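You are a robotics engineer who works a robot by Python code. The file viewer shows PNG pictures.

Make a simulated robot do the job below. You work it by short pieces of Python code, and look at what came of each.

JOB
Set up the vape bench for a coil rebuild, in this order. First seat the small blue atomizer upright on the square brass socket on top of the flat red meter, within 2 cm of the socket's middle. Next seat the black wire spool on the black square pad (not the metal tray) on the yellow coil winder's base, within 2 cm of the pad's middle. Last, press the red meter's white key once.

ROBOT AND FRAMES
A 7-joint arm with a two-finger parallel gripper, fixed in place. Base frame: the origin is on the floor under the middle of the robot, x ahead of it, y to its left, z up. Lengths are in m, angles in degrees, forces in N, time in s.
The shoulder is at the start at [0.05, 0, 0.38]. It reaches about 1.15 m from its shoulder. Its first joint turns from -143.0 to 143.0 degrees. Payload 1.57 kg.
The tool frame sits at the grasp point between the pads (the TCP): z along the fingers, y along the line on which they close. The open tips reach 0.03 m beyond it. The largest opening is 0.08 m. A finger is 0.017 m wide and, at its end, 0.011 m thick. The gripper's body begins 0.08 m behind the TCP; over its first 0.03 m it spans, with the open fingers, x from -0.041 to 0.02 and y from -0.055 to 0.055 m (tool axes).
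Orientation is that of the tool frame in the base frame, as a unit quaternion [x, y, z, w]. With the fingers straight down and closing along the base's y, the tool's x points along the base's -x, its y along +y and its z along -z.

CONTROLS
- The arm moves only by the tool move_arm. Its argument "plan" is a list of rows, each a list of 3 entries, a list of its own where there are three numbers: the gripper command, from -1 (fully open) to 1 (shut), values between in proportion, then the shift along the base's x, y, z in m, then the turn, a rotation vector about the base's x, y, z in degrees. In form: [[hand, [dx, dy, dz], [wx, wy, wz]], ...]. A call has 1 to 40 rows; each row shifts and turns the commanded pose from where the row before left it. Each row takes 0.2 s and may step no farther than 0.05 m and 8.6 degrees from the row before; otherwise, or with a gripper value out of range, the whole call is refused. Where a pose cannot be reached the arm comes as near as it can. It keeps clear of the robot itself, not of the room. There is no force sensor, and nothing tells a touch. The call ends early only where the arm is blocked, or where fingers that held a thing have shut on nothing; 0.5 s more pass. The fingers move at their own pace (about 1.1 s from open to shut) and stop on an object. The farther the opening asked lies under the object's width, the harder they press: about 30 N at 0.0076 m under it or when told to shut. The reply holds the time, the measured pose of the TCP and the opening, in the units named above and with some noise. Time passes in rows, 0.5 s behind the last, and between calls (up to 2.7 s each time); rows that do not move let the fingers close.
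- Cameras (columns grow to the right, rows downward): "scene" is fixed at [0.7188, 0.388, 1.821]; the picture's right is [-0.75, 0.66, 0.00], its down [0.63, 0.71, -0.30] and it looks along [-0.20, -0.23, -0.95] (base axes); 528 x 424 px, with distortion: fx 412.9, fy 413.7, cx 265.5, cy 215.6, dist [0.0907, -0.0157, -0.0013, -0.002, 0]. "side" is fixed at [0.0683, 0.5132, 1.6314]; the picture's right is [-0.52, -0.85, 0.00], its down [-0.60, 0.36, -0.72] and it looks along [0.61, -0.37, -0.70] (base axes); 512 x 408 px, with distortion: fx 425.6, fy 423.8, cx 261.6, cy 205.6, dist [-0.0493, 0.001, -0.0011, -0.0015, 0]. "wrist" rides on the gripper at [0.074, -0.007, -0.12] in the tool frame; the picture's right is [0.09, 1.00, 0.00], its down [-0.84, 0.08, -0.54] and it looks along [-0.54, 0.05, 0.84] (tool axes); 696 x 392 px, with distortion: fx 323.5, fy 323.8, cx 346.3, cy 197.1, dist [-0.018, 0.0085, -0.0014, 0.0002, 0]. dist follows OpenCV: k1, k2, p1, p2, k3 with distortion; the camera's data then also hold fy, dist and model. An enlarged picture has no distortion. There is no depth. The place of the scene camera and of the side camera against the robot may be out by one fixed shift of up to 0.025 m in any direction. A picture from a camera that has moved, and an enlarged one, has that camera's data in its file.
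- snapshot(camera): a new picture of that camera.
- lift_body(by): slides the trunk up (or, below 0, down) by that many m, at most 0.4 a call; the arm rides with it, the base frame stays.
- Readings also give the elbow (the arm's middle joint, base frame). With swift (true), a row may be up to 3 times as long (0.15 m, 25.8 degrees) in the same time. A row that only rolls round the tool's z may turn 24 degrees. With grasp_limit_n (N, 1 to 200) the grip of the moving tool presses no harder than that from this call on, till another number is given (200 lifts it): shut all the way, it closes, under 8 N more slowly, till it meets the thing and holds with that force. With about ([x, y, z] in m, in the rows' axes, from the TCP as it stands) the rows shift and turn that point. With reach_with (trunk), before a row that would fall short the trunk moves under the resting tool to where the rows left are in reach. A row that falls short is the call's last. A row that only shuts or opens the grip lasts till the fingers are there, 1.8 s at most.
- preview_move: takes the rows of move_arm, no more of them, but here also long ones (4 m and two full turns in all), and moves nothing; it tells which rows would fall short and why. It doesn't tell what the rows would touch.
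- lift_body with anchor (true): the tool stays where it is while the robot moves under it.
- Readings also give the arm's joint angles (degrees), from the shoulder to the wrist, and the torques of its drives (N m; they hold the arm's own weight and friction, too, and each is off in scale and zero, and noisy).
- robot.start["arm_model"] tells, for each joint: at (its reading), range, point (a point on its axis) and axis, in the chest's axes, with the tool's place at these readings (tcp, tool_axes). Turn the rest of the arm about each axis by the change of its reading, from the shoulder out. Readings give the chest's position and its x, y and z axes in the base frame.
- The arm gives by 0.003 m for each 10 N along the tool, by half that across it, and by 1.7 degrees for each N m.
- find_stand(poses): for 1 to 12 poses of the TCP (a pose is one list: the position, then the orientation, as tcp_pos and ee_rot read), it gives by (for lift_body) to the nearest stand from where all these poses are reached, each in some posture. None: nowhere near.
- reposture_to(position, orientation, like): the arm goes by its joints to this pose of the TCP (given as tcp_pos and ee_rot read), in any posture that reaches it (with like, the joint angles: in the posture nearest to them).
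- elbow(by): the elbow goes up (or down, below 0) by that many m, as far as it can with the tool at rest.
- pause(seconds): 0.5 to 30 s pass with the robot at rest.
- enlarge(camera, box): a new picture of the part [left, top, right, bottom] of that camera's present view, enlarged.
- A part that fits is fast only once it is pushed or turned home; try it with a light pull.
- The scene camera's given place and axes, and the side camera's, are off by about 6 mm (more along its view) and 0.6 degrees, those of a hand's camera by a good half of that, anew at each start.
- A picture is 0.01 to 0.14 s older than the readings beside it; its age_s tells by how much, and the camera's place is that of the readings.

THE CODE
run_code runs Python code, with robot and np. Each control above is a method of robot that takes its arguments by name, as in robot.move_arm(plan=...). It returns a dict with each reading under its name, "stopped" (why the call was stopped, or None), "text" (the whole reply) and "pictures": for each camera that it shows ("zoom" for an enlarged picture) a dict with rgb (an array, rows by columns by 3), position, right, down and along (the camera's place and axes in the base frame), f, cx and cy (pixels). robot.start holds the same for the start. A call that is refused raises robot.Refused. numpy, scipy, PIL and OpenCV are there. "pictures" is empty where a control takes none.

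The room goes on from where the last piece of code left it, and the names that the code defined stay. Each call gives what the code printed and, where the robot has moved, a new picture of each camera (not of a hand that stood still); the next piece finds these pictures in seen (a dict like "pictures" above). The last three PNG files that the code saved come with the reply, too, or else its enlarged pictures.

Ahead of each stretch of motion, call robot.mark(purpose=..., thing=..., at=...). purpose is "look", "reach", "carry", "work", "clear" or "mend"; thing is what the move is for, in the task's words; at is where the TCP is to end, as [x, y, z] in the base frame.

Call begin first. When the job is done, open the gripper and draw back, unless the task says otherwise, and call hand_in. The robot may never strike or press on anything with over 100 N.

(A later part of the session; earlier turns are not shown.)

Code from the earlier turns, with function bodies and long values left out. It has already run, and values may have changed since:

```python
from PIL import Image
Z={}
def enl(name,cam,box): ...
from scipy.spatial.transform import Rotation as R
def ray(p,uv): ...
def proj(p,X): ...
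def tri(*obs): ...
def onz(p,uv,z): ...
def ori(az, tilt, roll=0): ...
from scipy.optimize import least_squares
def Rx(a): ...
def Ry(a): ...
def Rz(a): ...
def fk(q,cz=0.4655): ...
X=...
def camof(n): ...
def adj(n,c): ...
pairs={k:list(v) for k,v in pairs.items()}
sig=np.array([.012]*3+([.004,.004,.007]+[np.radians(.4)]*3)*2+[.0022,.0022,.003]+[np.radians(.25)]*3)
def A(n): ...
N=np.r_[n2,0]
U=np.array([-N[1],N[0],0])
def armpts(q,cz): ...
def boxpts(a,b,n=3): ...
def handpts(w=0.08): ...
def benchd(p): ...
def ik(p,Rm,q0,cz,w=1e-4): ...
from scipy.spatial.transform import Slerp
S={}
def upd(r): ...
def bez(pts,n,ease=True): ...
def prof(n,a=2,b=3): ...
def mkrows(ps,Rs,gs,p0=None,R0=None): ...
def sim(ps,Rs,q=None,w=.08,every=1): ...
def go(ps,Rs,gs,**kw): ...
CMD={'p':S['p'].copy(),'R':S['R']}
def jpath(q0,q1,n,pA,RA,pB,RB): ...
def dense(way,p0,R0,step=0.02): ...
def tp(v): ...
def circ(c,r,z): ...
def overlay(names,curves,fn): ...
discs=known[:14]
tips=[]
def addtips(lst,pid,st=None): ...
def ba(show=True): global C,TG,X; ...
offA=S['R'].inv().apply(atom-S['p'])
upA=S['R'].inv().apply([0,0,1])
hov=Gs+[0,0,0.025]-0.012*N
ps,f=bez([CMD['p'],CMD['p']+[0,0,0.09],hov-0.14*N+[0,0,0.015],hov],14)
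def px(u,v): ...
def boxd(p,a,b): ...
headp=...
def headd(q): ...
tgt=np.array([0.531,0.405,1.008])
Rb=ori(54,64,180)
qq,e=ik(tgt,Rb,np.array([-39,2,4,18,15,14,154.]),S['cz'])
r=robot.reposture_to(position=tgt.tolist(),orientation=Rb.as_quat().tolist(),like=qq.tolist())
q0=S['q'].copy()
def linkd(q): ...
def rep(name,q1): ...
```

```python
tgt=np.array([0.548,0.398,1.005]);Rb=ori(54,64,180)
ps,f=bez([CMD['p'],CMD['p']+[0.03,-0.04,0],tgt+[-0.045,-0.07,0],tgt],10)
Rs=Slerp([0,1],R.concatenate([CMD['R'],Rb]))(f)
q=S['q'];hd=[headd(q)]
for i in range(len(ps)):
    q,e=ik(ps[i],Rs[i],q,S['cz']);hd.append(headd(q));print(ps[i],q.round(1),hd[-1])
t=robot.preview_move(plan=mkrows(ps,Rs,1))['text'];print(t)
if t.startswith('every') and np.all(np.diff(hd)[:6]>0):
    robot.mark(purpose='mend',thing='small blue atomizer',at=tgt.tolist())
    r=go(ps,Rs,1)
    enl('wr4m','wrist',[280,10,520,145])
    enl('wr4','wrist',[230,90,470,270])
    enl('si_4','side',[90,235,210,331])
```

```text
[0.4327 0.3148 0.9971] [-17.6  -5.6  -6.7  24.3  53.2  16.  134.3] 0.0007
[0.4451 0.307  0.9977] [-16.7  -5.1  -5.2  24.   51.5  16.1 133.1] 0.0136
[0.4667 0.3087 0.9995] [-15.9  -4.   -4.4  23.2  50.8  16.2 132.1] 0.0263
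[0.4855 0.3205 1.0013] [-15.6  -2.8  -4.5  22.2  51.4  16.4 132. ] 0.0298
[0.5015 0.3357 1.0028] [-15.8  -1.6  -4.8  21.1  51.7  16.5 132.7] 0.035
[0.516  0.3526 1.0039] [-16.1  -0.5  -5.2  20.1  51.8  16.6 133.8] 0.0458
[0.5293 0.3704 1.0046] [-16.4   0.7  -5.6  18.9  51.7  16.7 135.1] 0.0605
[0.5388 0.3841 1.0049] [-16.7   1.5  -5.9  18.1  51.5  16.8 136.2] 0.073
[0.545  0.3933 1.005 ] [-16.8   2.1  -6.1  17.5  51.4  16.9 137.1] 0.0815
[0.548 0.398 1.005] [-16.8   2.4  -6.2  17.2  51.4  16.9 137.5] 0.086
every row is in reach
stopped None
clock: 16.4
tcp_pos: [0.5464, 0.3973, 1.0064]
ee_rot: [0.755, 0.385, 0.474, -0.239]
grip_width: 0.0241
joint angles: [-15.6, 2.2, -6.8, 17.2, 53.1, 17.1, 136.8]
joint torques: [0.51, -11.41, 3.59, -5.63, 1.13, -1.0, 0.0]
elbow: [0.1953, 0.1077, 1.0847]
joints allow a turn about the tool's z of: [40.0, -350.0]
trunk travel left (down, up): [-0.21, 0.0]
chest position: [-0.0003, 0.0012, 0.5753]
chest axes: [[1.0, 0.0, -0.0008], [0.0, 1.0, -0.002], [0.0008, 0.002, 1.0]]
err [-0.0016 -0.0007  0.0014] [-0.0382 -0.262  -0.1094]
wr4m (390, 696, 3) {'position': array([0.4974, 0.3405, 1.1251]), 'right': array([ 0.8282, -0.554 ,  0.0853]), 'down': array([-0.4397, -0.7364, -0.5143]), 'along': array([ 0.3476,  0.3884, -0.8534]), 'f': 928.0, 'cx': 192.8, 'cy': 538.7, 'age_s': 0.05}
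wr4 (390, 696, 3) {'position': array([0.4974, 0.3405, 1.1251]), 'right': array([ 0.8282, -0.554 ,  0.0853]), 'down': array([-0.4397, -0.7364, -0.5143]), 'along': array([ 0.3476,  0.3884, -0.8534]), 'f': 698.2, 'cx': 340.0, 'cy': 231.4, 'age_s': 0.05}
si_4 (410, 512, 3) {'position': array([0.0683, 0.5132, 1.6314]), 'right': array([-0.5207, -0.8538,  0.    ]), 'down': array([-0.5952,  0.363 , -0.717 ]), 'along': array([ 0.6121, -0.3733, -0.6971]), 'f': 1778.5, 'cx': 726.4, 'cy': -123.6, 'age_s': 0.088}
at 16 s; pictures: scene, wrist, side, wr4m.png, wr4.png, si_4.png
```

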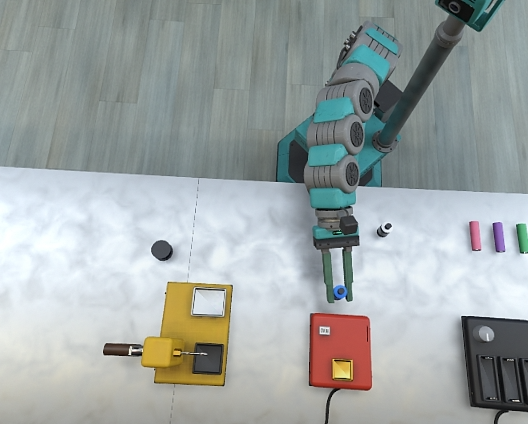

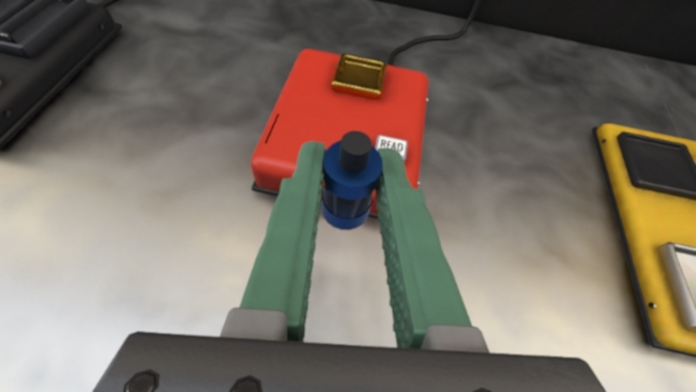

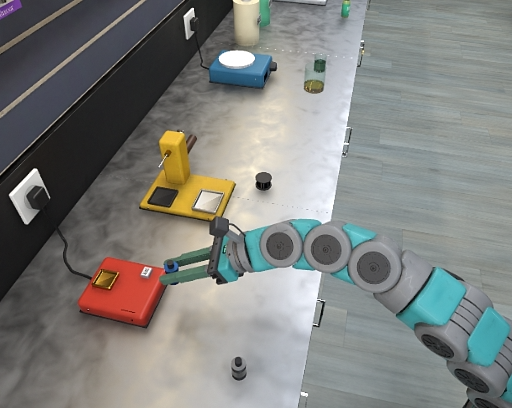

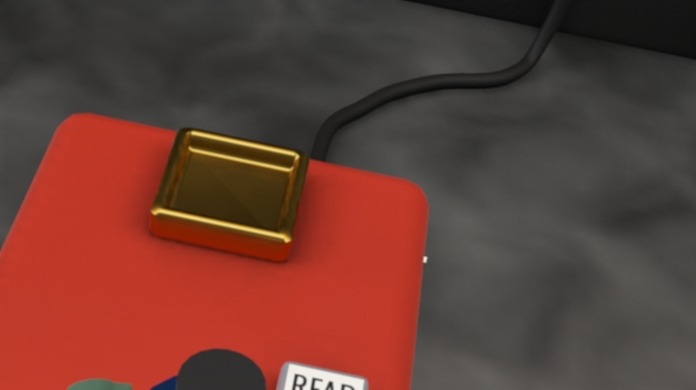

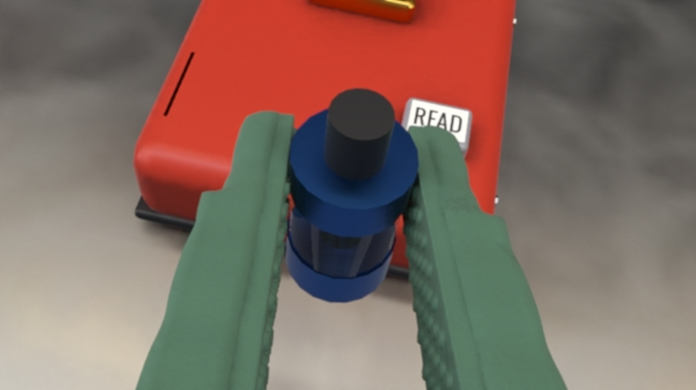

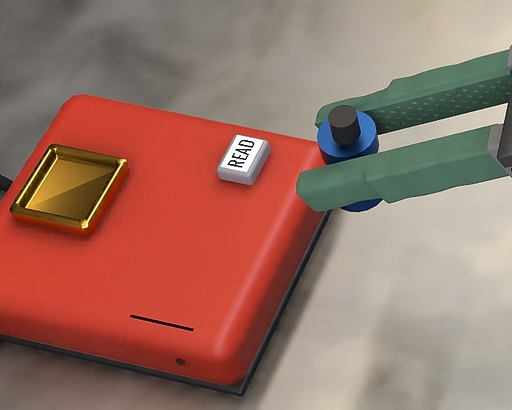

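```python
Z['wr4f']=seen['wrist'];st4=dict(S)
enl('sc_4','scene',[305,275,385,339])
enl('wr4s','wrist',[310,45,410,101])
enl('si_4s','side',[85,263,127,297])
enl('sc_4s','scene',[320,352,364,387])
enl('wr4p','wrist',[575,115,695,205])
import os
Image.fromarray(np.hstack([Z['sc_4']['rgb'][:390],Z['wr4p']['rgb']])).save('a.png')
Image.fromarray(np.hstack([Z['si_4s']['rgb'],Z['sc_4s']['rgb'][:410]])).save('b.png')
Image.fromarray((255*(Z['wr4s']['rgb']/255.)**0.6).astype(np.uint8)).save('c.png')
```

```text
sc_4 (425, 528, 3) {'position': array([0.7188, 0.388 , 1.821 ]), 'right': array([-0.7504,  0.661 ,  0.    ]), 'down': array([ 0.6295,  0.7147, -0.3049]), 'along': array([-0.2015, -0.2288, -0.9524]), 'f': 2745.3, 'cx': -261.2, 'cy': -389.9, 'age_s': 0.082}
wr4s (390, 696, 3) {'position': array([0.4974, 0.3405, 1.1251]), 'right': array([ 0.8282, -0.554 ,  0.0853]), 'down': array([-0.4397, -0.7364, -0.5143]), 'along': array([ 0.3476,  0.3884, -0.8534]), 'f': 2242.7, 'cx': 252.7, 'cy': 1055.3, 'age_s': 0.05}
si_4s (410, 512, 3) {'position': array([0.0683, 0.5132, 1.6314]), 'right': array([-0.5207, -0.8538,  0.    ]), 'down': array([-0.5952,  0.363 , -0.717 ]), 'along': array([ 0.6121, -0.3733, -0.6971]), 'f': 5012.6, 'cx': 2102.1, 'cy': -683.5, 'age_s': 0.088}
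sc_4s (425, 528, 3) {'position': array([0.7188, 0.388 , 1.821 ]), 'right': array([-0.7504,  0.661 ,  0.    ]), 'down': array([ 0.6295,  0.7147, -0.3049]), 'along': array([-0.2015, -0.2288, -0.9524]), 'f': 5012.1, 'cx': -654.1, 'cy': -1628.4, 'age_s': 0.082}
wr4p (390, 696, 3) {'position': array([0.4974, 0.3405, 1.1251]), 'right': array([ 0.8282, -0.554 ,  0.0853]), 'down': array([-0.4397, -0.7364, -0.5143]), 'along': array([ 0.3476,  0.3884, -0.8534]), 'f': 1388.3, 'cx': -830.0, 'cy': 353.0, 'age_s': 0.05}
at 16 s; pictures: a.png, b.png, c.png
```

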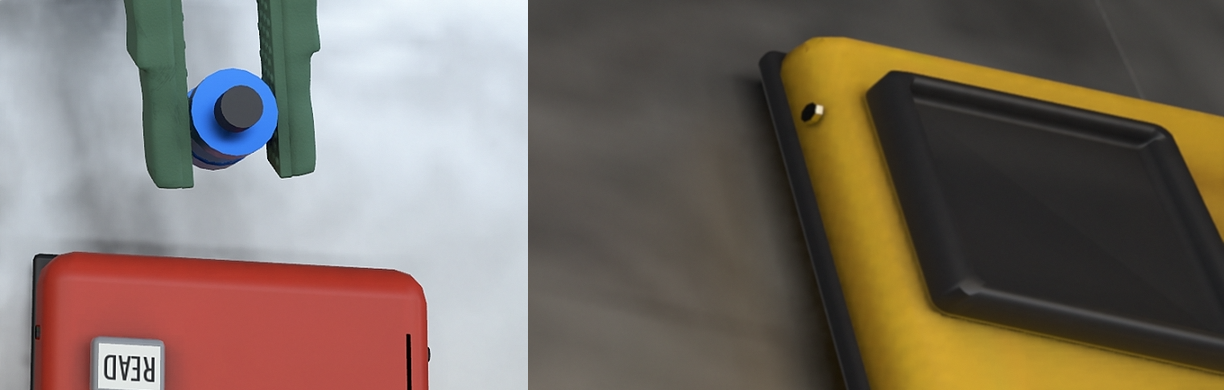

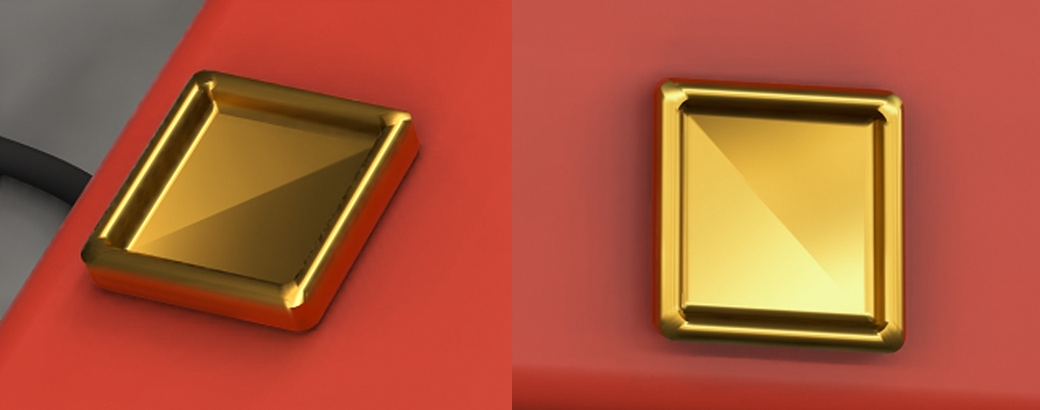

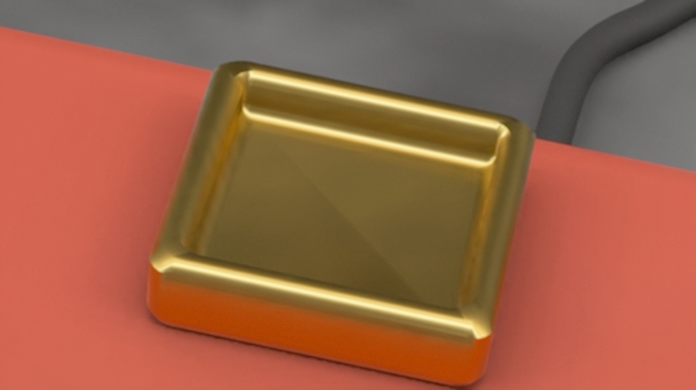

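```python
addtips([(1,1,'sc_4',(191,187)),(1,-1,'sc_4',(281,178)),(1,1,'si_4',(315,121)),(1,-1,'si_4',(297,175))],3,st4)
pairs['key']+=[('wr3m',(513.5,86.5)),('wr4',(438,121)),('sc_4',(128.5,366)),('si_4',(243,153.5))]
pairs['slit1']+=[('wr3m',(138,102)),('wr4',(166,115)),('si_4',(194,330)),('sc_4',(408,334))]
pairs['slit2']+=[('wr3m',(153.5,34)),('wr4',(192.5,53)),('si_4',(130,316))]
pairs['greytop']+=[('wr3f',(180.5,221.5))]
pairs['held']=[('sc_4',(241,106)),('si_4',(343,118.5)),('wr4',(361,114))]
pairs['screwW3']+=[('wr4p',(282,113))]
s=ba()
for z in (0.942,0.944,0.946,0.948):
    out=[]
    for n,l in [('sc_4s',[(188,130),(328,291)]),('si_4s',[(150,242),(370,150)]),('wr4s',[(290,160),(420,300)])]:
        out.append([round(float((onz(A(n),uv,z)-X['socket'])@(N-U)/1.414),4) for uv in l])
    print(z,out)
cs=[tri((A('sc_4s'),a),(A('si_4s'),b),(A('wr4s'),c)) for a,b,c in [((162,90),(400,120),(478,325)),((380,103),(293,293),(168,255)),((381,336),(98,247),(236,68)),((163,322),(206,80),(514,125))]]
for c in cs:print(c)
rimc=np.mean([c[0] for c in cs],0);print(rimc)
print('held base by grasp',S['p']+S['R'].apply(offA),'by picture',X['held']-[0,0,.0505])
```

```text
c/sig [ 0.7 -0.  -0.6 -0.2  0.7  0.2 -0.1  0.3  0.9  0.4  0.  -0.3 -1.1  0.4 -0.5 -0.8 -0.4  2.1  0.5  0.  -0.7] w 0.04820415190493261 tip [0.0081 0.001  0.0294] rms 0.7883208824952102 max 2.921154665586073
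atomtop [0.3907 0.2901 0.9515] [[0.3, -0.3], [0.2, 0.4], [1.6, 2.6], [-0.1, 0.5], [0.4, 0.1], [-0.2, -2.5]]
greytop [0.3638 0.3779 0.9515] [[0.8, -0.9], [-0.4, 0.2], [0.8, 1.9], [-0.7, -0.6], [2.3, -0.2]]
key [0.6184 0.4419 0.9483] [[-0.3, -0.1], [0.8, 0.5], [3.0, -3.2], [-2.9, 0.9], [-0.0, 0.6], [-0.0, -0.4]]
socket [0.6428 0.5166 0.9467] [[-0.2, -0.3], [-0.4, 0.1]]
spooltop [0.7626 0.0837 0.9257] [[-0.0, -0.1], [-0.1, 0.1]]
pad [0.8276 0.326  0.9239] [[0.2, 0.4], [0.5, -0.1]]
tray [0.7564 0.2413 0.9274] [[-0.1, -0.3], [-0.3, 0.1]]
mandtip [0.8126 0.326  1.0269] [[-0.4, -0.7], [-1.0, 0.2]]
mandroot [0.846  0.2932 1.0256] [[-0.2, -0.4], [-0.6, 0.2]]
slit1 [0.5464 0.4929 0.9396] [[-0.5, -0.1], [0.2, 0.1], [2.6, -1.2], [-2.7, 2.8], [-0.3, -0.6], [0.3, 0.5]]
slit2 [0.5676 0.5144 0.9393] [[-0.0, 0.7], [0.2, 0.3], [2.8, -2.6], [-1.4, 1.2], [0.2, -0.2]]
screwW [0.8139 0.1627 0.9163] [[0.2, 0.4], [0.5, -0.2]]
screwW2 [0.7139 0.2623 0.9146] [[0.1, 0.2], [0.2, -0.1]]
screwW3 [0.8193 0.3683 0.9154] [[-0.4, -0.1], [1.2, -0.8], [-7.2, -3.4]]
screwM1 [0.5432 0.5028 0.9264] [[-0.1, -0.2], [-0.2, 0.0]]
screwM2 [0.6067 0.5666 0.9268] [[0.2, 0.3], [0.3, -0.1]]
held [0.5544 0.4071 1.024 ] [[-0.3, -0.0], [-1.0, -2.3], [-1.8, 1.2]]
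0.942 [[0.0001, 0.0012], [0.0029, 0.0016], [0.0043, 0.0032]]
0.944 [[0.0003, 0.0014], [0.0012, -0.0001], [0.0026, 0.0015]]
0.946 [[0.0005, 0.0015], [-0.0004, -0.0017], [0.0009, -0.0001]]
0.948 [[0.0007, 0.0017], [-0.0021, -0.0034], [-0.0009, -0.0018]]
(array([0.6433, 0.491 , 0.9485]), [0.0006, 0.0006, 0.0012])
(array([0.6182, 0.5163, 0.9492]), [0.0005, 0.0005, 0.0008])
(array([0.6433, 0.5409, 0.9493]), [0.0006, 0.0006, 0.001])
(array([0.6677, 0.5163, 0.9492]), [0.0003, 0.0008, 0.001])
[0.6431 0.5161 0.949 ]
held base by grasp [0.5508 0.4031 0.9767] by picture [0.5544 0.4071 0.9735]
at 16 s; pictures: none, as the robot has not moved
```

```python
PID={'wr0':0,'wr1':1,'wr1f':1,'wr2':2,'wr2f':2,'wr3':4,'wr3f':4,'wr3m':4,'wr4':3,'wr4f':3,'wr4m':3,'wr4s':3,'wr4p':3}
PP={t[-1]:t[0] for t in tips};PP[4]=np.array([0.4277,0.3204,0.9972])
addtips([(1,-1,'wr4',(293,116)),(1,1,'wr4',(410,127))],3,st4)
def adj2(n,c,dp):
    p=adj(n,c)
    if camof(n)==2 and n in PID and PID[n]<len(dp):
        d=dp[PID[n]];M=R.from_rotvec(d[3:]).as_matrix();o=PP[PID[n]]
        p['position']=o+d[:3]+M@(p['position']-o)
        for k in('right','down','along'):p[k]=M@p[k]
    return p
def A(n):return adj2(n,C,DP)
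def ba(show=True):
    global C,X,TG,DP
    names=list(pairs);X0=np.array([tri(*pairs[k])[0] for k in names]);npose=len(PP);o=25+6*npose
    def res(x):
        c=x[:21];w=x[21];tg=x[22:25];dp=x[25:o].reshape(-1,6);Xs=x[o:].reshape(-1,3);cache={}
        def g(n):
            if n not in cache:cache[n]=adj2(n,c,dp)
            return cache[n]
        r=[c/sig,[(w-.047)/.003],(tg-[.008,0,.028])/[.001,.001,.003],(dp/([.003]*3+[.008]*3)).ravel()]
        for p,d,n,uv,s in discs:r.append((proj(g(n),p+w*d)[0]-uv)/s/2)
        for p,Rm,ww,sx,sy,n,uv,s,pid in tips:
            v=Rm.apply([sx*tg[0],sy*(ww/2+tg[1]),tg[2]]);r.append((proj(g(n),p+dp[pid,:3]+v+np.cross(dp[pid,3:],v))[0]-uv)/s)
        for k,Xk in zip(names,Xs):
            for n,uv in pairs[k]:r.append((proj(g(n),Xk)[0]-uv)/(1.5 if camof(n)<2 else max(1.0,Z[n]['f']/600)))
        return np.concatenate(r)
    s=least_squares(res,np.r_[np.zeros(21),.047,.008,0,.03,np.zeros(6*npose),X0.ravel()],x_scale=0.01,max_nfev=8)
    C=s.x[:21];X=dict(zip(names,s.x[o:].reshape(-1,3)));TG=s.x[22:25];DP=s.x[25:o].reshape(-1,6)
    print('c/sig',(C/sig).round(1),'w',s.x[21],'tip',TG,'rms',np.sqrt(np.mean(s.fun**2)),'max',abs(s.fun).max());print(DP*[1,1,1,57.3,57.3,57.3])
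    if show:
        for i,k in enumerate(names):print(k,X[k],[np.round(proj(A(n),X[k])[0]-uv,1).tolist() for n,uv in pairs[k]])
    return s
s=ba()
for z in (0.940,0.942,0.944,0.946,0.948):
    out=[]
    for n,l in [('sc_4s',[(188,130),(328,291)]),('si_4s',[(150,242),(370,150)]),('wr4s',[(290,160),(420,300)])]:
        out.append([round(float((onz(A(n),uv,z)-X['socket'])@(N-U)/1.414),4) for uv in l])
    print(z,out)
cs=[tri((A('sc_4s'),a),(A('si_4s'),b),(A('wr4s'),c)) for a,b,c in [((162,90),(400,120),(478,325)),((380,103),(293,293),(168,255)),((381,336),(98,247),(236,68)),((163,322),(206,80),(514,125))]]
rimc=np.mean([c[0] for c in cs],0);print(rimc)
for z in (0.897,0.9,0.903):
    print(' atom base',onz(A('sc_atom'),(142,179),z),onz(A('si_atom'),(323,141),z),onz(A('wr1'),(356.5,168),z))
print('held base by grasp',S['p']+S['R'].apply(offA),'by picture',X['held']-[0,0,.0505])
```

```text
c/sig [ 0.4 -0.  -0.6  0.1  0.6  0.3 -0.3 -0.1  0.2  0.5 -0.2  0.  -1.   0.2 -1.2 -0.9  0.   1.2 -0.1  0.2 -0.9] w 0.04626977489754337 tip [0.0082 0.0011 0.0271] rms 0.5222898459975266 max 2.3268941378252777
[[-0.0008 -0.0021 -0.0005  0.0121  0.0326 -0.0184]
 [-0.0012  0.0001  0.0001 -0.0983 -0.0751 -0.2234]
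 [-0.0011  0.0003  0.0014 -0.1817 -0.0263 -0.1069]
 [-0.0011  0.0023 -0.0019  0.0505  0.0558  0.5338]
 [ 0.0005  0.0011 -0.0003  0.0041 -0.1192  0.3172]]
atomtop [0.3885 0.2893 0.9529] [[1.0, -0.1], [0.2, 0.8], [0.9, 0.1], [0.5, 0.6], [0.4, 0.4], [0.1, -0.1]]
greytop [0.3612 0.3767 0.9534] [[1.6, -0.9], [-0.8, -0.6], [0.2, 0.2], [0.4, 0.3], [0.2, 0.0]]
key [0.6149 0.4417 0.9495] [[-0.3, -0.2], [0.6, 0.3], [-0.1, -0.3], [-0.2, 0.0], [-0.0, 0.4], [-0.2, -0.5]]
socket [0.6389 0.5164 0.9475] [[-0.4, -0.6], [-0.6, 0.1]]
spooltop [0.7609 0.0846 0.927 ] [[-0.1, -0.1], [-0.2, 0.1]]
pad [0.8247 0.3269 0.9246] [[0.1, 0.2], [0.3, -0.1]]
tray [0.7538 0.2419 0.9284] [[-0.2, -0.3], [-0.4, 0.1]]
mandtip [0.8094 0.327  1.0277] [[-0.4, -0.6], [-0.8, 0.2]]
mandroot [0.843  0.2944 1.0264] [[-0.2, -0.3], [-0.5, 0.1]]
slit1 [0.543  0.4922 0.9409] [[-0.8, -0.0], [-0.1, -0.5], [-0.0, 0.1], [-1.0, 0.7], [-0.6, -1.1], [-0.2, 0.6]]
slit2 [0.5638 0.5137 0.9403] [[-0.2, 0.2], [0.3, 0.4], [-0.3, 0.0], [0.1, -0.3], [0.3, -0.1]]
screwW [0.8117 0.1637 0.9173] [[0.2, 0.3], [0.4, -0.2]]
screwW2 [0.7113 0.2628 0.9157] [[0.1, 0.1], [0.2, -0.1]]
screwW3 [0.8162 0.3695 0.9154] [[0.0, 0.3], [0.5, 0.3], [0.1, -0.2]]
screwM1 [0.5396 0.5021 0.9274] [[-0.3, -0.4], [-0.4, 0.1]]
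screwM2 [0.6027 0.5661 0.9276] [[-0.1, -0.1], [-0.1, 0.0]]
held [0.5511 0.4068 1.0249] [[-0.4, 0.3], [-0.6, -2.1], [-0.6, 0.4]]
0.94 [[-0.0001, 0.0008], [0.0051, 0.0041], [0.0051, 0.0043]]
0.942 [[0.0001, 0.001], [0.0035, 0.0024], [0.0034, 0.0027]]
0.944 [[0.0003, 0.0012], [0.0018, 0.0007], [0.0017, 0.001]]
0.946 [[0.0005, 0.0014], [0.0001, -0.0009], [0.0, -0.0007]]
0.948 [[0.0007, 0.0016], [-0.0015, -0.0026], [-0.0016, -0.0023]]
[0.639  0.5161 0.9495]
 atom base [0.3866 0.2885 0.897 ] [0.3902 0.2877 0.897 ] [0.3918 0.292  0.897 ]
 atom base [0.3878 0.2888 0.9   ] [0.3889 0.2886 0.9   ] [0.3899 0.2903 0.9   ]
 atom base [0.3889 0.2892 0.903 ] [0.3876 0.2896 0.903 ] [0.3879 0.2887 0.903 ]
held base by grasp [0.5508 0.4031 0.9767] by picture [0.5511 0.4068 0.9744]
at 16 s; pictures: none, as the robot has not moved
```

```python
sock=np.array([0.639,0.5161,0.9447]);HA=0.051
d=sock-(X['held']-[0,0,HA]);Gs=CMD['p']+d;hov=Gs+[0,0,0.011];print(d,Gs)
ps,f=bez([CMD['p'],CMD['p']+[d[0]*.5,d[1]*.5,0],hov+[-0.004,-0.005,0.016],hov],9)
Rs=[Rb]*len(ps)
q=sim(ps,Rs,w=.025)
t=robot.preview_move(plan=mkrows(ps,Rs,1))['text'];print(t)
if t.startswith('every') and benchd(armpts(q,S['cz']))>0.03:
    robot.mark(purpose='carry',thing='small blue atomizer',at=Gs.tolist())
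    r=go(ps,Rs,1)
    enl('wr5','wrist',[230,100,470,280])
    enl('sc_5','scene',[312,342,372,390])
    enl('si_5','side',[75,246,145,302])
```

```text
[ 0.0879  0.1093 -0.0292] [0.6359 0.5073 0.9758]
0 [0.5526 0.4038 1.005 ] [-15.7   2.7  -7.   16.8  52.9  17.1 137.7] 0.0 arm 0.119 hand 0.082
1 [0.5619 0.4153 1.0049] [-15.7   3.5  -7.3  15.9  52.1  17.1 139.6] 0.0 arm 0.119 hand 0.082
2 [0.5758 0.4326 1.0046] [-15.7   4.7  -7.8  14.5  50.5  17.2 142.7] 0.0 arm 0.119 hand 0.082
3 [0.5897 0.4499 1.0038] [-15.6   6.1  -8.3  12.9  48.6  17.4 146.2] 0.0 arm 0.119 hand 0.081
4 [0.6036 0.4671 1.0024] [-14.4   7.4  -9.2  11.1  47.3  17.7 149.8] 0.0 arm 0.118 hand 0.08
5 [0.6174 0.4843 0.9997] [-13.3   9.  -10.1   9.1  45.3  18.2 153.9] 0.0 arm 0.109 hand 0.077
6 [0.6275 0.4969 0.9959] [-12.6  10.2 -10.7   7.6  43.3  18.5 157. ] 0.0 arm 0.092 hand 0.073
7 [0.6337 0.5046 0.9911] [-12.4  10.9 -11.    6.8  42.2  18.6 158.5] 0.0 arm 0.081 hand 0.068
8 [0.6359 0.5073 0.9868] [-12.6  11.  -11.1   6.9  42.1  18.4 158.4] 0.0 arm 0.077 hand 0.064
every row is in reach
stopped None
clock: 18.7
tcp_pos: [0.6356, 0.5077, 0.9888]
ee_rot: [0.756, 0.386, 0.469, -0.243]
grip_width: 0.0241
joint angles: [-9.3, 11.0, -12.4, 6.2, 44.7, 18.9, 159.2]
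joint torques: [0.91, -15.89, 6.04, -5.4, 0.59, -1.37, 0.02]
elbow: [0.319, 0.1806, 1.0184]
joints allow a turn about the tool's z of: [10.0, -350.0]
trunk travel left (down, up): [-0.21, 0.0]
chest position: [0.0002, 0.0015, 0.5753]
chest axes: [[1.0, 0.0, -0.0017], [0.0, 1.0, -0.0026], [0.0017, 0.0026, 1.0]]
err [-0.0003  0.0004  0.002 ] [0.0058 0.374  0.2874]
wr5 (390, 696, 3) {'position': array([0.5844, 0.4499, 1.1066]), 'right': array([ 0.8329, -0.5478,  0.0788]), 'down': array([-0.4369, -0.7382, -0.514 ]), 'along': array([ 0.3397,  0.3937, -0.8542]), 'f': 698.2, 'cx': 339.9, 'cy': 209.7, 'age_s': 0.034}
sc_5 (425, 528, 3) {'position': array([0.7188, 0.388 , 1.821 ]), 'right': array([-0.7504,  0.661 ,  0.    ]), 'down': array([ 0.6295,  0.7147, -0.3049]), 'along': array([-0.2015, -0.2288, -0.9524]), 'f': 3671.5, 'cx': -408.9, 'cy': -1105.1, 'age_s': 0.066}
si_5 (410, 512, 3) {'position': array([0.0683, 0.5132, 1.6314]), 'right': array([-0.5207, -0.8538,  0.    ]), 'down': array([-0.5952,  0.363 , -0.717 ]), 'along': array([ 0.6121, -0.3733, -0.6971]), 'f': 3040.8, 'cx': 1347.6, 'cy': -291.1, 'age_s': 0.072}
at 19 s; pictures: scene, wrist, side, wr5.png, sc_5.png, si_5.png
```

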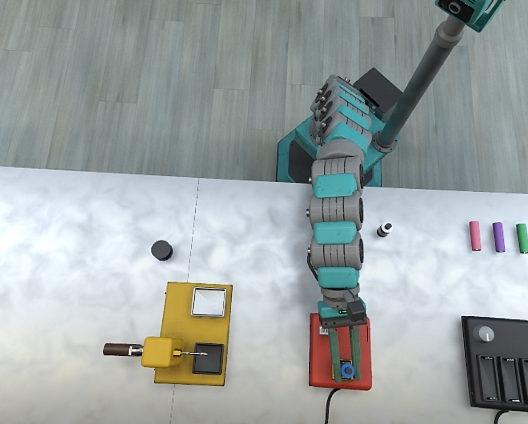

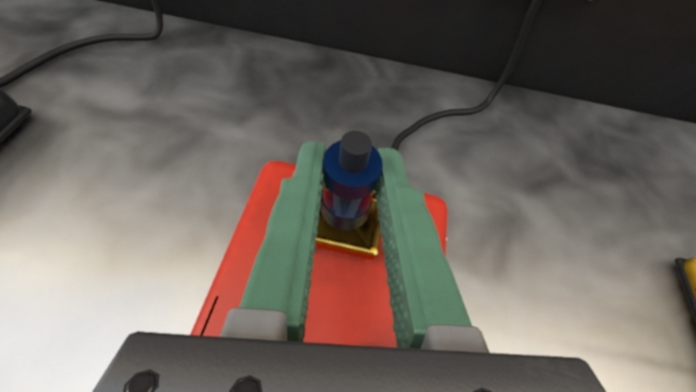

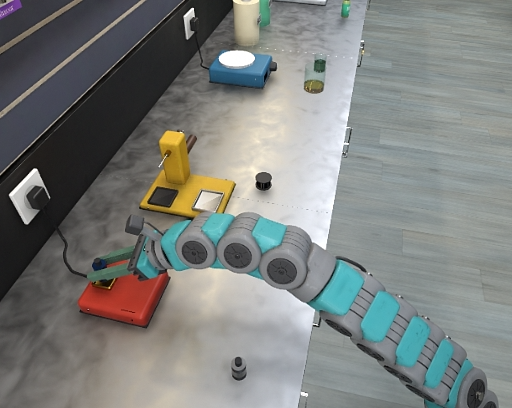

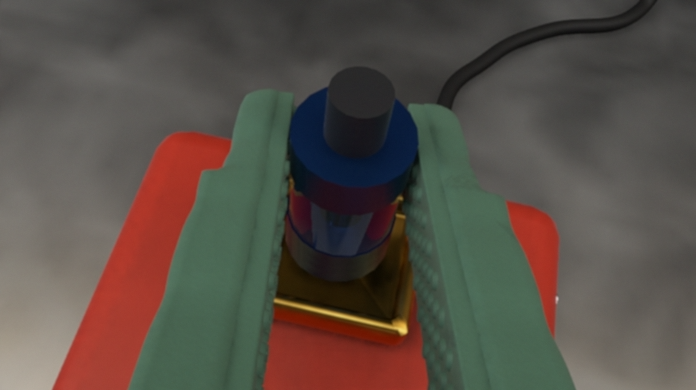

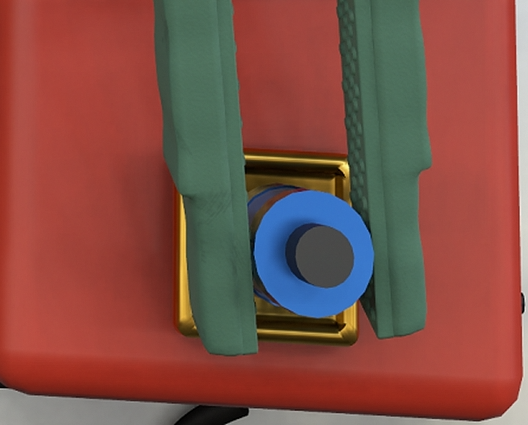

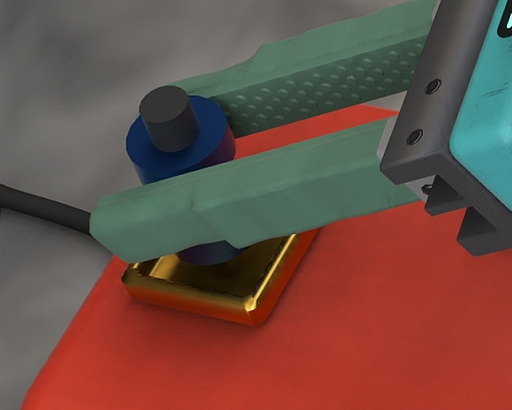

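```python
top,e=tri((A('sc_5'),(324.5,255.5)),(A('si_5'),(164.5,104)));print(top,e)
ring,e=tri((A('sc_5'),(314,254)),(A('si_5'),(176,132)));print(ring,e)
up=S['R'].apply(upA);base=top-HA*up;print(up,base,sock-base)
PID['wr5']=5;PP[5]=S['p'].copy()
overlay(['sc_5','si_5'],[circ(base,.012,base[2]),circ(top,.012,top[2]-.012),circ(top,.0058,top[2])],'o.png')
```

```text
[0.6377 0.5169 1.0078] [0.0, 0.0]
[0.6379 0.5171 0.9961] [0.0001, 0.0001]
[ 0.0088 -0.0011  1.    ] [0.6373 0.517  0.9568] [ 0.0017 -0.0009 -0.0121]
at 19 s; pictures: o.png
```

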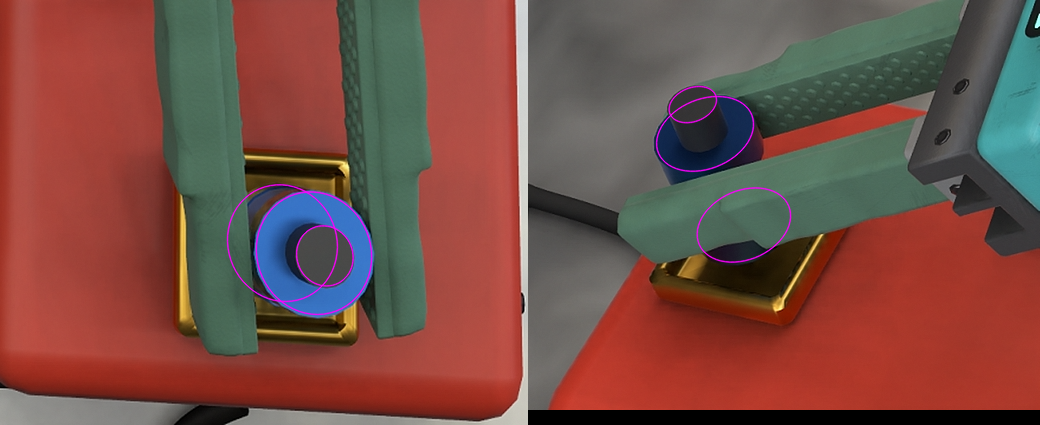

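```python
Gs=CMD['p']+[0.0015,-0.001,-0.0128]
robot.mark(purpose='carry',thing='small blue atomizer',at=Gs.tolist())
ps,f=bez([CMD['p'],CMD['p']+[0.0015,-0.001,-0.004],Gs],4)
r=go(ps,[Rb]*4,1)
enl('wr6','wrist',[230,100,470,280])
enl('sc_6','scene',[312,342,372,390])
enl('si_6','side',[75,246,145,302])
overlay(['sc_6','si_6'],[circ(sock,.012,sock[2]),circ(sock,.012,sock[2]+HA-.012),circ(sock,.0058,sock[2]+HA)],'o.png')
```

```text
stopped None
clock: 19.7
tcp_pos: [0.6375, 0.5062, 0.9784]
ee_rot: [0.754, 0.386, 0.473, -0.244]
grip_width: 0.0241
joint angles: [-10.0, 10.4, -12.3, 7.8, 47.2, 17.7, 155.4]
joint torques: [0.75, -8.02, 2.73, 3.44, 0.39, 2.67, 0.05]
elbow: [0.3151, 0.1814, 1.0199]
joints allow a turn about the tool's z of: [10.0, -350.0]
trunk travel left (down, up): [-0.21, 0.0]
chest position: [0.0, 0.0013, 0.5754]
chest axes: [[1.0, 0.0, -0.0014], [0.0, 1.0, -0.0023], [0.0014, 0.0023, 1.0]]
err [ 0.0001 -0.0001  0.0044] [ 0.3239 -0.0365  0.3193]
wr6 (390, 696, 3) {'position': array([0.5867, 0.4469, 1.0949]), 'right': array([ 0.8321, -0.5486,  0.0804]), 'down': array([-0.4354, -0.7363, -0.5179]), 'along': array([ 0.3435,  0.396 , -0.8516]), 'f': 698.2, 'cx': 339.9, 'cy': 209.7, 'age_s': 0.051}
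sc_6 (425, 528, 3) {'position': array([0.7188, 0.388 , 1.821 ]), 'right': array([-0.7504,  0.661 ,  0.    ]), 'down': array([ 0.6295,  0.7147, -0.3049]), 'along': array([-0.2015, -0.2288, -0.9524]), 'f': 3671.5, 'cx': -408.9, 'cy': -1105.1, 'age_s': 0.05}
si_6 (410, 512, 3) {'position': array([0.0683, 0.5132, 1.6314]), 'right': array([-0.5207, -0.8538,  0.    ]), 'down': array([-0.5952,  0.363 , -0.717 ]), 'along': array([ 0.6121, -0.3733, -0.6971]), 'f': 3040.8, 'cx': 1347.6, 'cy': -291.1, 'age_s': 0.056}
at 20 s; pictures: scene, wrist, side, sc_6.png, si_6.png, o.png
```

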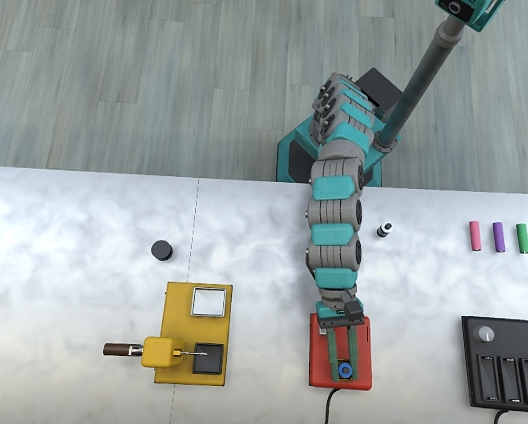

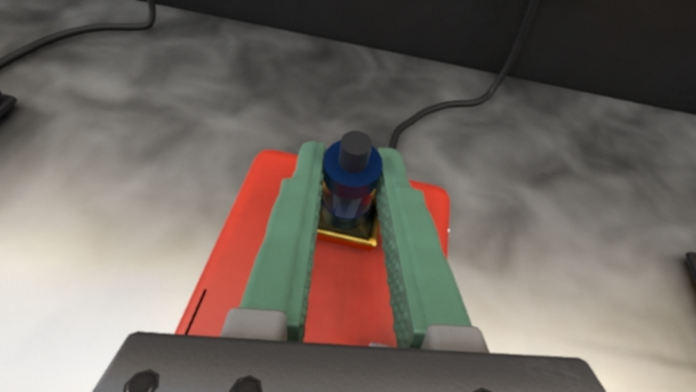

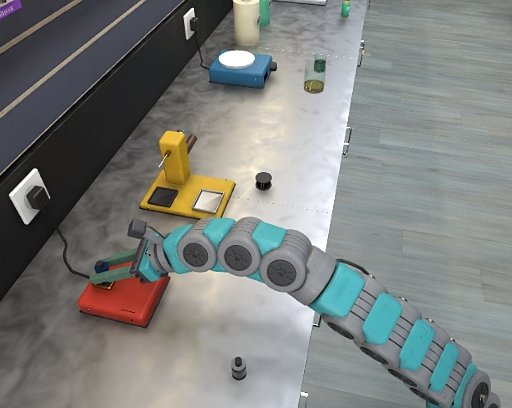

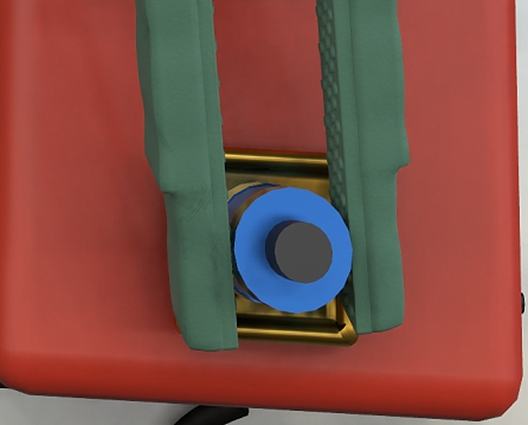

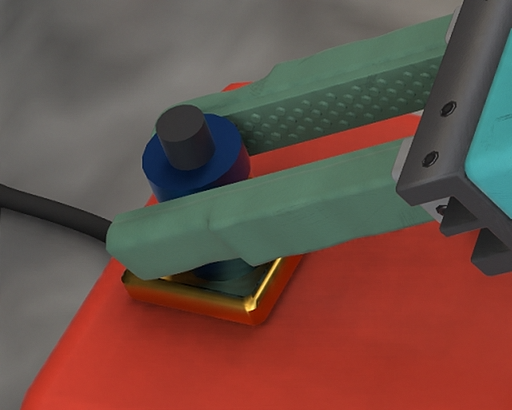

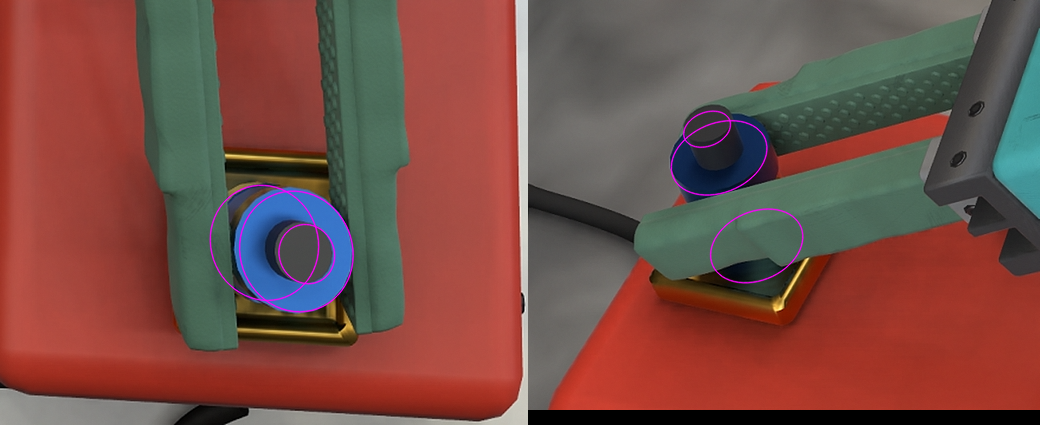

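```python
zb=Rb.apply([0,0,1]);back=CMD['p']-0.055*zb+[0,0,0.008]
robot.mark(purpose='clear',thing='small blue atomizer',at=back.tolist())
ps,f=bez([CMD['p'],back],4)
ps=np.vstack([CMD['p'],ps])
r=go(ps,[Rb]*5,-0.75)
enl('wr7','wrist',[230,40,470,220]);PID['wr7']=6;PP[6]=S['p'].copy();st7=dict(S)
enl('sc_7','scene',[305,318,385,390])
enl('si_7','side',[75,230,165,302])
for tl in (63,65):
    way=[([0.64,0.25,1.01],ori(35,tl,180)),([0.69,0.065,0.965],ori(16,tl,180)),([0.752,0.082,0.93],ori(16,tl,180)),([0.745,0.14,0.975],ori(22,tl,180)),([0.76,0.28,0.975],ori(33,tl,180)),([0.817,0.321,0.968],ori(35,tl,180)),([0.817,0.321,0.951],ori(35,tl,180))]
    a,b=dense(way,CMD['p'],Rb);sim(a,b,every=5)
```

```text
stopped None
clock: 22.0
tcp_pos: [0.6071, 0.4666, 1.0063]
ee_rot: [0.755, 0.388, 0.47, -0.243]
grip_width: 0.0706
joint angles: [-11.2, 7.7, -10.3, 10.2, 49.6, 18.5, 150.5]
joint torques: [0.81, -14.12, 4.95, -2.89, 0.77, -1.08, -0.02]
elbow: [0.2809, 0.1579, 1.0506]
joints allow a turn about the tool's z of: [20.0, -320.0]
trunk travel left (down, up): [-0.21, 0.0]
chest position: [0.0, 0.0013, 0.5752]
chest axes: [[1.0, 0.0, -0.0013], [0.0, 1.0, -0.0023], [0.0013, 0.0023, 1.0]]
err [-0.0012  0.0003  0.0002] [-0.0307  0.1781  0.477 ]
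wr7 (390, 696, 3) {'position': array([0.5573, 0.4083, 1.1264]), 'right': array([ 0.8329, -0.5474,  0.0812]), 'down': array([-0.4363, -0.7397, -0.5123]), 'along': array([ 0.3406,  0.3913, -0.855 ]), 'f': 698.2, 'cx': 340.0, 'cy': 339.8, 'age_s': 0.035}
sc_7 (425, 528, 3) {'position': array([0.7188, 0.388 , 1.821 ]), 'right': array([-0.7504,  0.661 ,  0.    ]), 'down': array([ 0.6295,  0.7147, -0.3049]), 'along': array([-0.2015, -0.2288, -0.9524]), 'f': 2489.9, 'cx': -210.9, 'cy': -610.4, 'age_s': 0.101}
si_7 (410, 512, 3) {'position': array([0.0683, 0.5132, 1.6314]), 'right': array([-0.5207, -0.8538,  0.    ]), 'down': array([-0.5952,  0.363 , -0.717 ]), 'along': array([ 0.6121, -0.3733, -0.6971]), 'f': 2371.9, 'cx': 1051.1, 'cy': -137.0, 'age_s': 0.107}
0 [0.6112 0.4466 1.0064] [-10.4   7.  -10.3  11.2  50.1  18.1 149.5] 0.0 arm 0.123 hand 0.084
5 [0.6256 0.3483 1.0082] [ -6.5   4.2  -8.7  14.6  49.9  17.3 145.8] 0.0 arm 0.125 hand 0.085
10 [0.64 0.25 1.01] [ -1.6   2.5  -6.9  16.5  46.5  16.8 144.8] 0.0 arm 0.128 hand 0.087
15 [0.665  0.1575 0.9875] [  2.2   1.9  -5.1  18.5  42.8  14.7 143.6] 0.0 arm 0.105 hand 0.064
20 [0.69  0.065 0.965] [  7.4   2.1  -4.   19.6  40.   12.9 143.7] 0.0 arm 0.089 hand 0.042
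25 [0.7502 0.0965 0.9413] [  5.9   5.3  -5.2  17.2  39.8  12.4 146.4] 0.0 arm 0.059 hand 0.018
30 [0.7488 0.175  0.975 ] [  4.    6.7  -6.8  13.7  39.3  15.3 151.3] 0.0 arm 0.094 hand 0.052
35 [0.7581 0.2625 0.975 ] [  0.2   9.1  -7.9  10.6  37.7  16.6 155.5] 0.0 arm 0.095 hand 0.052
40 [0.817 0.321 0.968] [ -4.2  17.8  -6.8  -1.2  23.1  22.7 169.2] 0.0 arm 0.011 hand 0.045
41 [0.817 0.321 0.951] [  5.1  17.  -11.8  -0.1  28.7  21.1 170.2] 0.0 arm 0.013 hand 0.028
0 [0.6112 0.4466 1.0064] [-11.1   7.  -10.   11.3  49.6  17.9 149.2] 0.0 arm 0.122 hand 0.084
5 [0.6256 0.3483 1.0082] [ -7.3   4.   -8.4  15.1  50.7  16.6 144.1] 0.0 arm 0.121 hand 0.086
10 [0.64 0.25 1.01] [ -3.    2.2  -6.3  17.4  48.   15.6 142. ] 0.0 arm 0.122 hand 0.088
15 [0.665  0.1575 0.9875] [  1.    1.6  -4.5  19.3  44.4  13.5 140.8] 0.0 arm 0.099 hand 0.065
20 [0.69  0.065 0.965] [  6.3   1.8  -3.3  20.3  41.7  11.6 140.7] 0.0 arm 0.083 hand 0.043
25 [0.7502 0.0965 0.9413] [  4.8   5.1  -4.6  18.   42.1  11.2 142.9] 0.0 arm 0.053 hand 0.019
30 [0.7488 0.175  0.975 ] [  3.    6.3  -6.3  14.7  41.4  14.  148.1] 0.0 arm 0.088 hand 0.053
35 [0.7581 0.2625 0.975 ] [ -0.8   8.6  -7.5  11.7  40.   15.2 152.3] 0.0 arm 0.089 hand 0.053
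40 [0.817 0.321 0.968] [ -2.4  16.   -7.7   1.9  27.3  19.8 166. ] 0.0 arm 0.029 hand 0.046
41 [0.817 0.321 0.951] [ -2.3  14.8  -8.    4.5  30.5  17.7 162.3] 0.0 arm 0.038 hand 0.029
at 22 s; pictures: scene, wrist, side, wr7.png, sc_7.png, si_7.png
```

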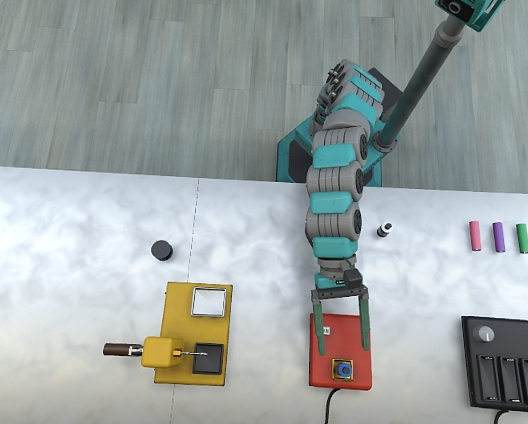

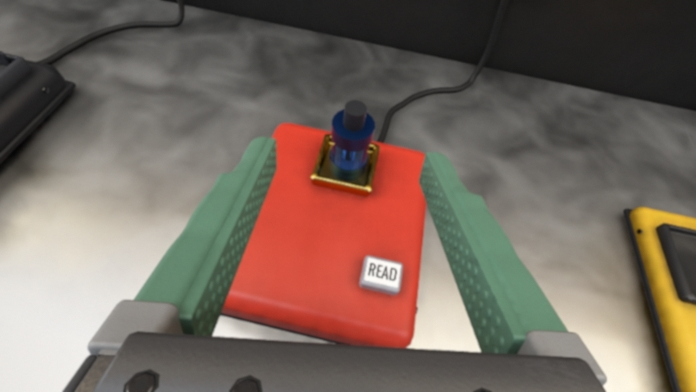

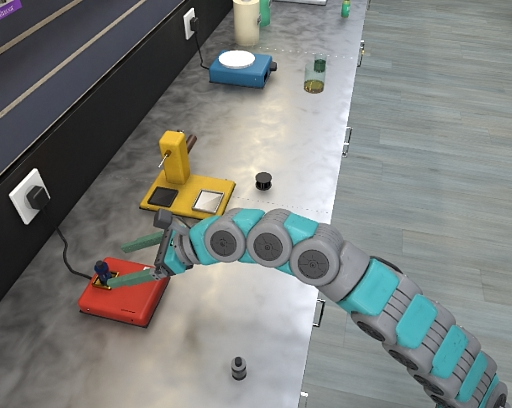

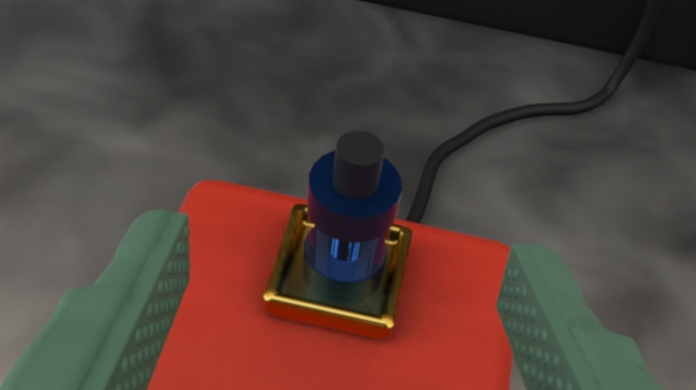

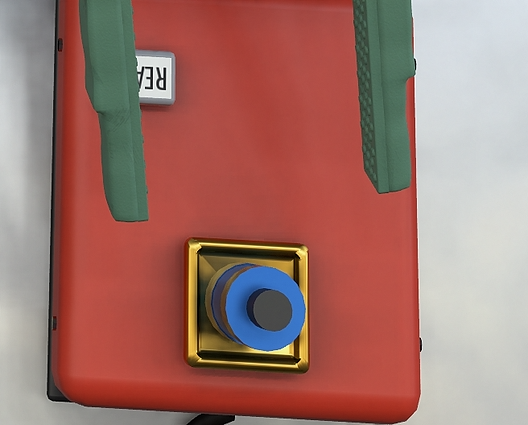

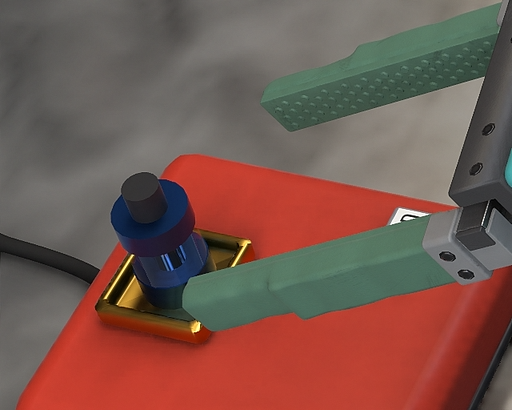

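```python
Z['wr7f']=seen['wrist'];PID['wr7f']=6
enl('wr7k','wrist',[330,245,440,307]);PID['wr7k']=6
print('atomizer top',tri((A('sc_7'),(271,310)),(A('si_7'),(140,186))))
tl=67
Rs_=ori(16,tl,180);zs=Rs_.apply([0,0,1])
spool=np.array([0.7609,0.0846,0.902]);Gp=spool+[0,0,0.022]-0.010*zs
pre=Gp-0.065*zs+[0,0,0.005]
ps,f=bez([CMD['p'],[0.60,0.36,1.01],[0.64,0.12,1.01],pre],15)
Rs=Slerp([0,1],R.concatenate([CMD['R'],Rs_]))(f)
q=sim(ps,Rs,w=.07)
way=[(Gp,Rs_),([0.745,0.14,0.975],ori(22,tl,180)),([0.76,0.28,0.975],ori(32,tl,180)),([0.817,0.321,0.968],ori(34,tl,180)),([0.817,0.321,0.951],ori(34,tl,180))]
a,b=dense(way,pre,Rs_);sim(a,b,q,every=3)
t=robot.preview_move(plan=mkrows(ps,Rs,-.75))['text'];print(t)
if t.startswith('every') and benchd(armpts(q,S['cz']))>0.04:
    robot.mark(purpose='reach',thing='black wire spool',at=Gp.tolist())
    r=go(ps,Rs,-.75)
    enl('wr8','wrist',[230,50,470,230]);PID['wr8']=7;PP[7]=S['p'].copy()
    enl('sc_8','scene',[135,205,215,269])
    enl('si_8','side',[225,150,305,214])
```

```text
wr7k (390, 696, 3) {'position': array([0.5573, 0.4083, 1.1264]), 'right': array([ 0.8329, -0.5474,  0.0812]), 'down': array([-0.4363, -0.7397, -0.5123]), 'along': array([ 0.3406,  0.3913, -0.855 ]), 'f': 2017.3, 'cx': 105.6, 'cy': -298.6, 'age_s': 0.035}
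atomizer top (array([0.6397, 0.5152, 0.9968]), [0.0002, 0.0002])
0 [0.6076 0.455  1.0065] [-11.    7.1 -10.3  11.   50.1  18.  149.6] 0.0 arm 0.122 hand 0.084
1 [0.6072 0.4325 1.0071] [-11.1   6.1  -9.8  12.5  50.3  17.5 147.8] 0.0 arm 0.122 hand 0.084
2 [0.6083 0.3987 1.0075] [-10.9   4.7  -8.9  14.2  50.1  16.8 145.8] 0.0 arm 0.121 hand 0.085
3 [0.6108 0.3649 1.0075] [-10.3   3.7  -8.1  15.6  49.6  16.1 144.3] 0.0 arm 0.12 hand 0.085
4 [0.6144 0.3313 1.007 ] [ -9.2   2.8  -7.4  16.7  48.9  15.6 143.1] 0.0 arm 0.119 hand 0.084
5 [0.6189 0.2978 1.006 ] [ -7.8   2.1  -6.7  17.7  48.3  15.1 142.1] 0.0 arm 0.117 hand 0.083
6 [0.6245 0.2644 1.0043] [ -6.3   1.5  -6.   18.5  47.4  14.6 141.3] 0.0 arm 0.114 hand 0.082
7 [0.631  0.2313 1.0018] [ -4.8   1.1  -5.2  19.2  46.2  14.1 140.6] 0.0 arm 0.111 hand 0.08
8 [0.6385 0.1985 0.9985] [ -3.2   0.8  -4.4  19.7  44.9  13.5 140.2] 0.0 arm 0.107 hand 0.076
9 [0.6472 0.1661 0.9939] [ -1.6   0.7  -3.5  20.2  43.4  12.9 139.8] 0.0 arm 0.102 hand 0.072
10 [0.6575 0.1345 0.9877] [ -0.    0.8  -2.7  20.5  42.   12.2 139.5] 0.0 arm 0.096 hand 0.066
11 [0.6698 0.1042 0.9792] [  1.4   1.   -2.   20.8  40.8  11.4 139.2] 0.0 arm 0.089 hand 0.057
12 [0.681  0.0832 0.9704] [  2.3   1.3  -1.5  21.   40.1  10.6 139. ] 0.0 arm 0.081 hand 0.049
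13 [0.6897 0.0709 0.9628] [  2.8   1.6  -1.3  21.2  39.8  10.  138.8] 0.0 arm 0.074 hand 0.041
14 [0.6945 0.0656 0.9583] [  2.9   1.8  -1.2  21.2  39.8   9.7 138.7] 0.0 arm 0.069 hand 0.037
0 [0.7089 0.0697 0.9507] [  2.6   2.5  -1.4  20.9  40.4   9.4 138.5] 0.0 arm 0.058 hand 0.029
3 [0.7521 0.0821 0.9279] [  1.7   4.8  -2.   19.6  41.4   8.7 138.7] 0.0 arm 0.033 hand 0.006
6 [0.7468 0.1255 0.9632] [  1.3   5.1  -3.4  17.4  40.   11.3 143.4] 0.0 arm 0.069 hand 0.042
9 [0.7488 0.175  0.975 ] [ -0.2   6.   -4.7  15.7  40.3  12.5 146.1] 0.0 arm 0.081 hand 0.053
12 [0.7544 0.2275 0.975 ] [ -2.5   7.2  -5.6  14.2  39.8  13.  148.6] 0.0 arm 0.082 hand 0.053
15 [0.76  0.28  0.975] [ -4.7   8.7  -6.4  12.2  38.3  13.8 151.9] 0.0 arm 0.083 hand 0.053
18 [0.8027 0.3108 0.9698] [ -2.4  12.9  -8.    6.8  33.   16.  160.3] 0.0 arm 0.064 hand 0.048
20 [0.817 0.321 0.951] [ -3.   13.9  -8.    6.3  32.4  15.7 160.2] 0.0 arm 0.045 hand 0.029
every row is in reach
stopped None
clock: 26.0
tcp_pos: [0.6945, 0.0686, 0.9594]
ee_rot: [0.827, 0.117, 0.544, -0.079]
grip_width: 0.0706
joint angles: [4.1, 1.7, -2.0, 21.1, 42.1, 10.2, 138.1]
joint torques: [0.24, -11.18, 0.8, -5.16, 0.75, -0.74, -0.02]
elbow: [0.2283, 0.0084, 1.0696]
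joints allow a turn about the tool's z of: [40.0, -360.0]
trunk travel left (down, up): [-0.21, 0.0]
chest position: [0.0004, 0.0007, 0.5752]
chest axes: [[1.0, 0.0, -0.0011], [0.0, 1.0, -0.001], [0.0011, 0.001, 1.0]]
err [-0.      0.003   0.0011] [0.1026 0.3406 0.2326]
wr8 (390, 696, 3) {'position': array([0.6126, 0.0504, 1.0738]), 'right': array([ 0.3146, -0.9457,  0.0815]), 'down': array([-0.7744, -0.3053, -0.5541]), 'along': array([ 0.5489,  0.1112, -0.8284]), 'f': 698.6, 'cx': 339.9, 'cy': 318.1, 'age_s': 0.036}
sc_8 (425, 528, 3) {'position': array([0.7188, 0.388 , 1.821 ]), 'right': array([-0.7504,  0.661 ,  0.    ]), 'down': array([ 0.6295,  0.7147, -0.3049]), 'along': array([-0.2015, -0.2288, -0.9524]), 'f': 2755.1, 'cx': 862.5, 'cy': 70.2, 'age_s': 0.102}
si_8 (410, 512, 3) {'position': array([0.0683, 0.5132, 1.6314]), 'right': array([-0.5207, -0.8538,  0.    ]), 'down': array([-0.5952,  0.363 , -0.717 ]), 'along': array([ 0.6121, -0.3733, -0.6971]), 'f': 2709.7, 'cx': 234.2, 'cy': 355.9, 'age_s': 0.108}
at 26 s; pictures: scene, wrist, side, wr8.png, sc_8.png, si_8.png
```

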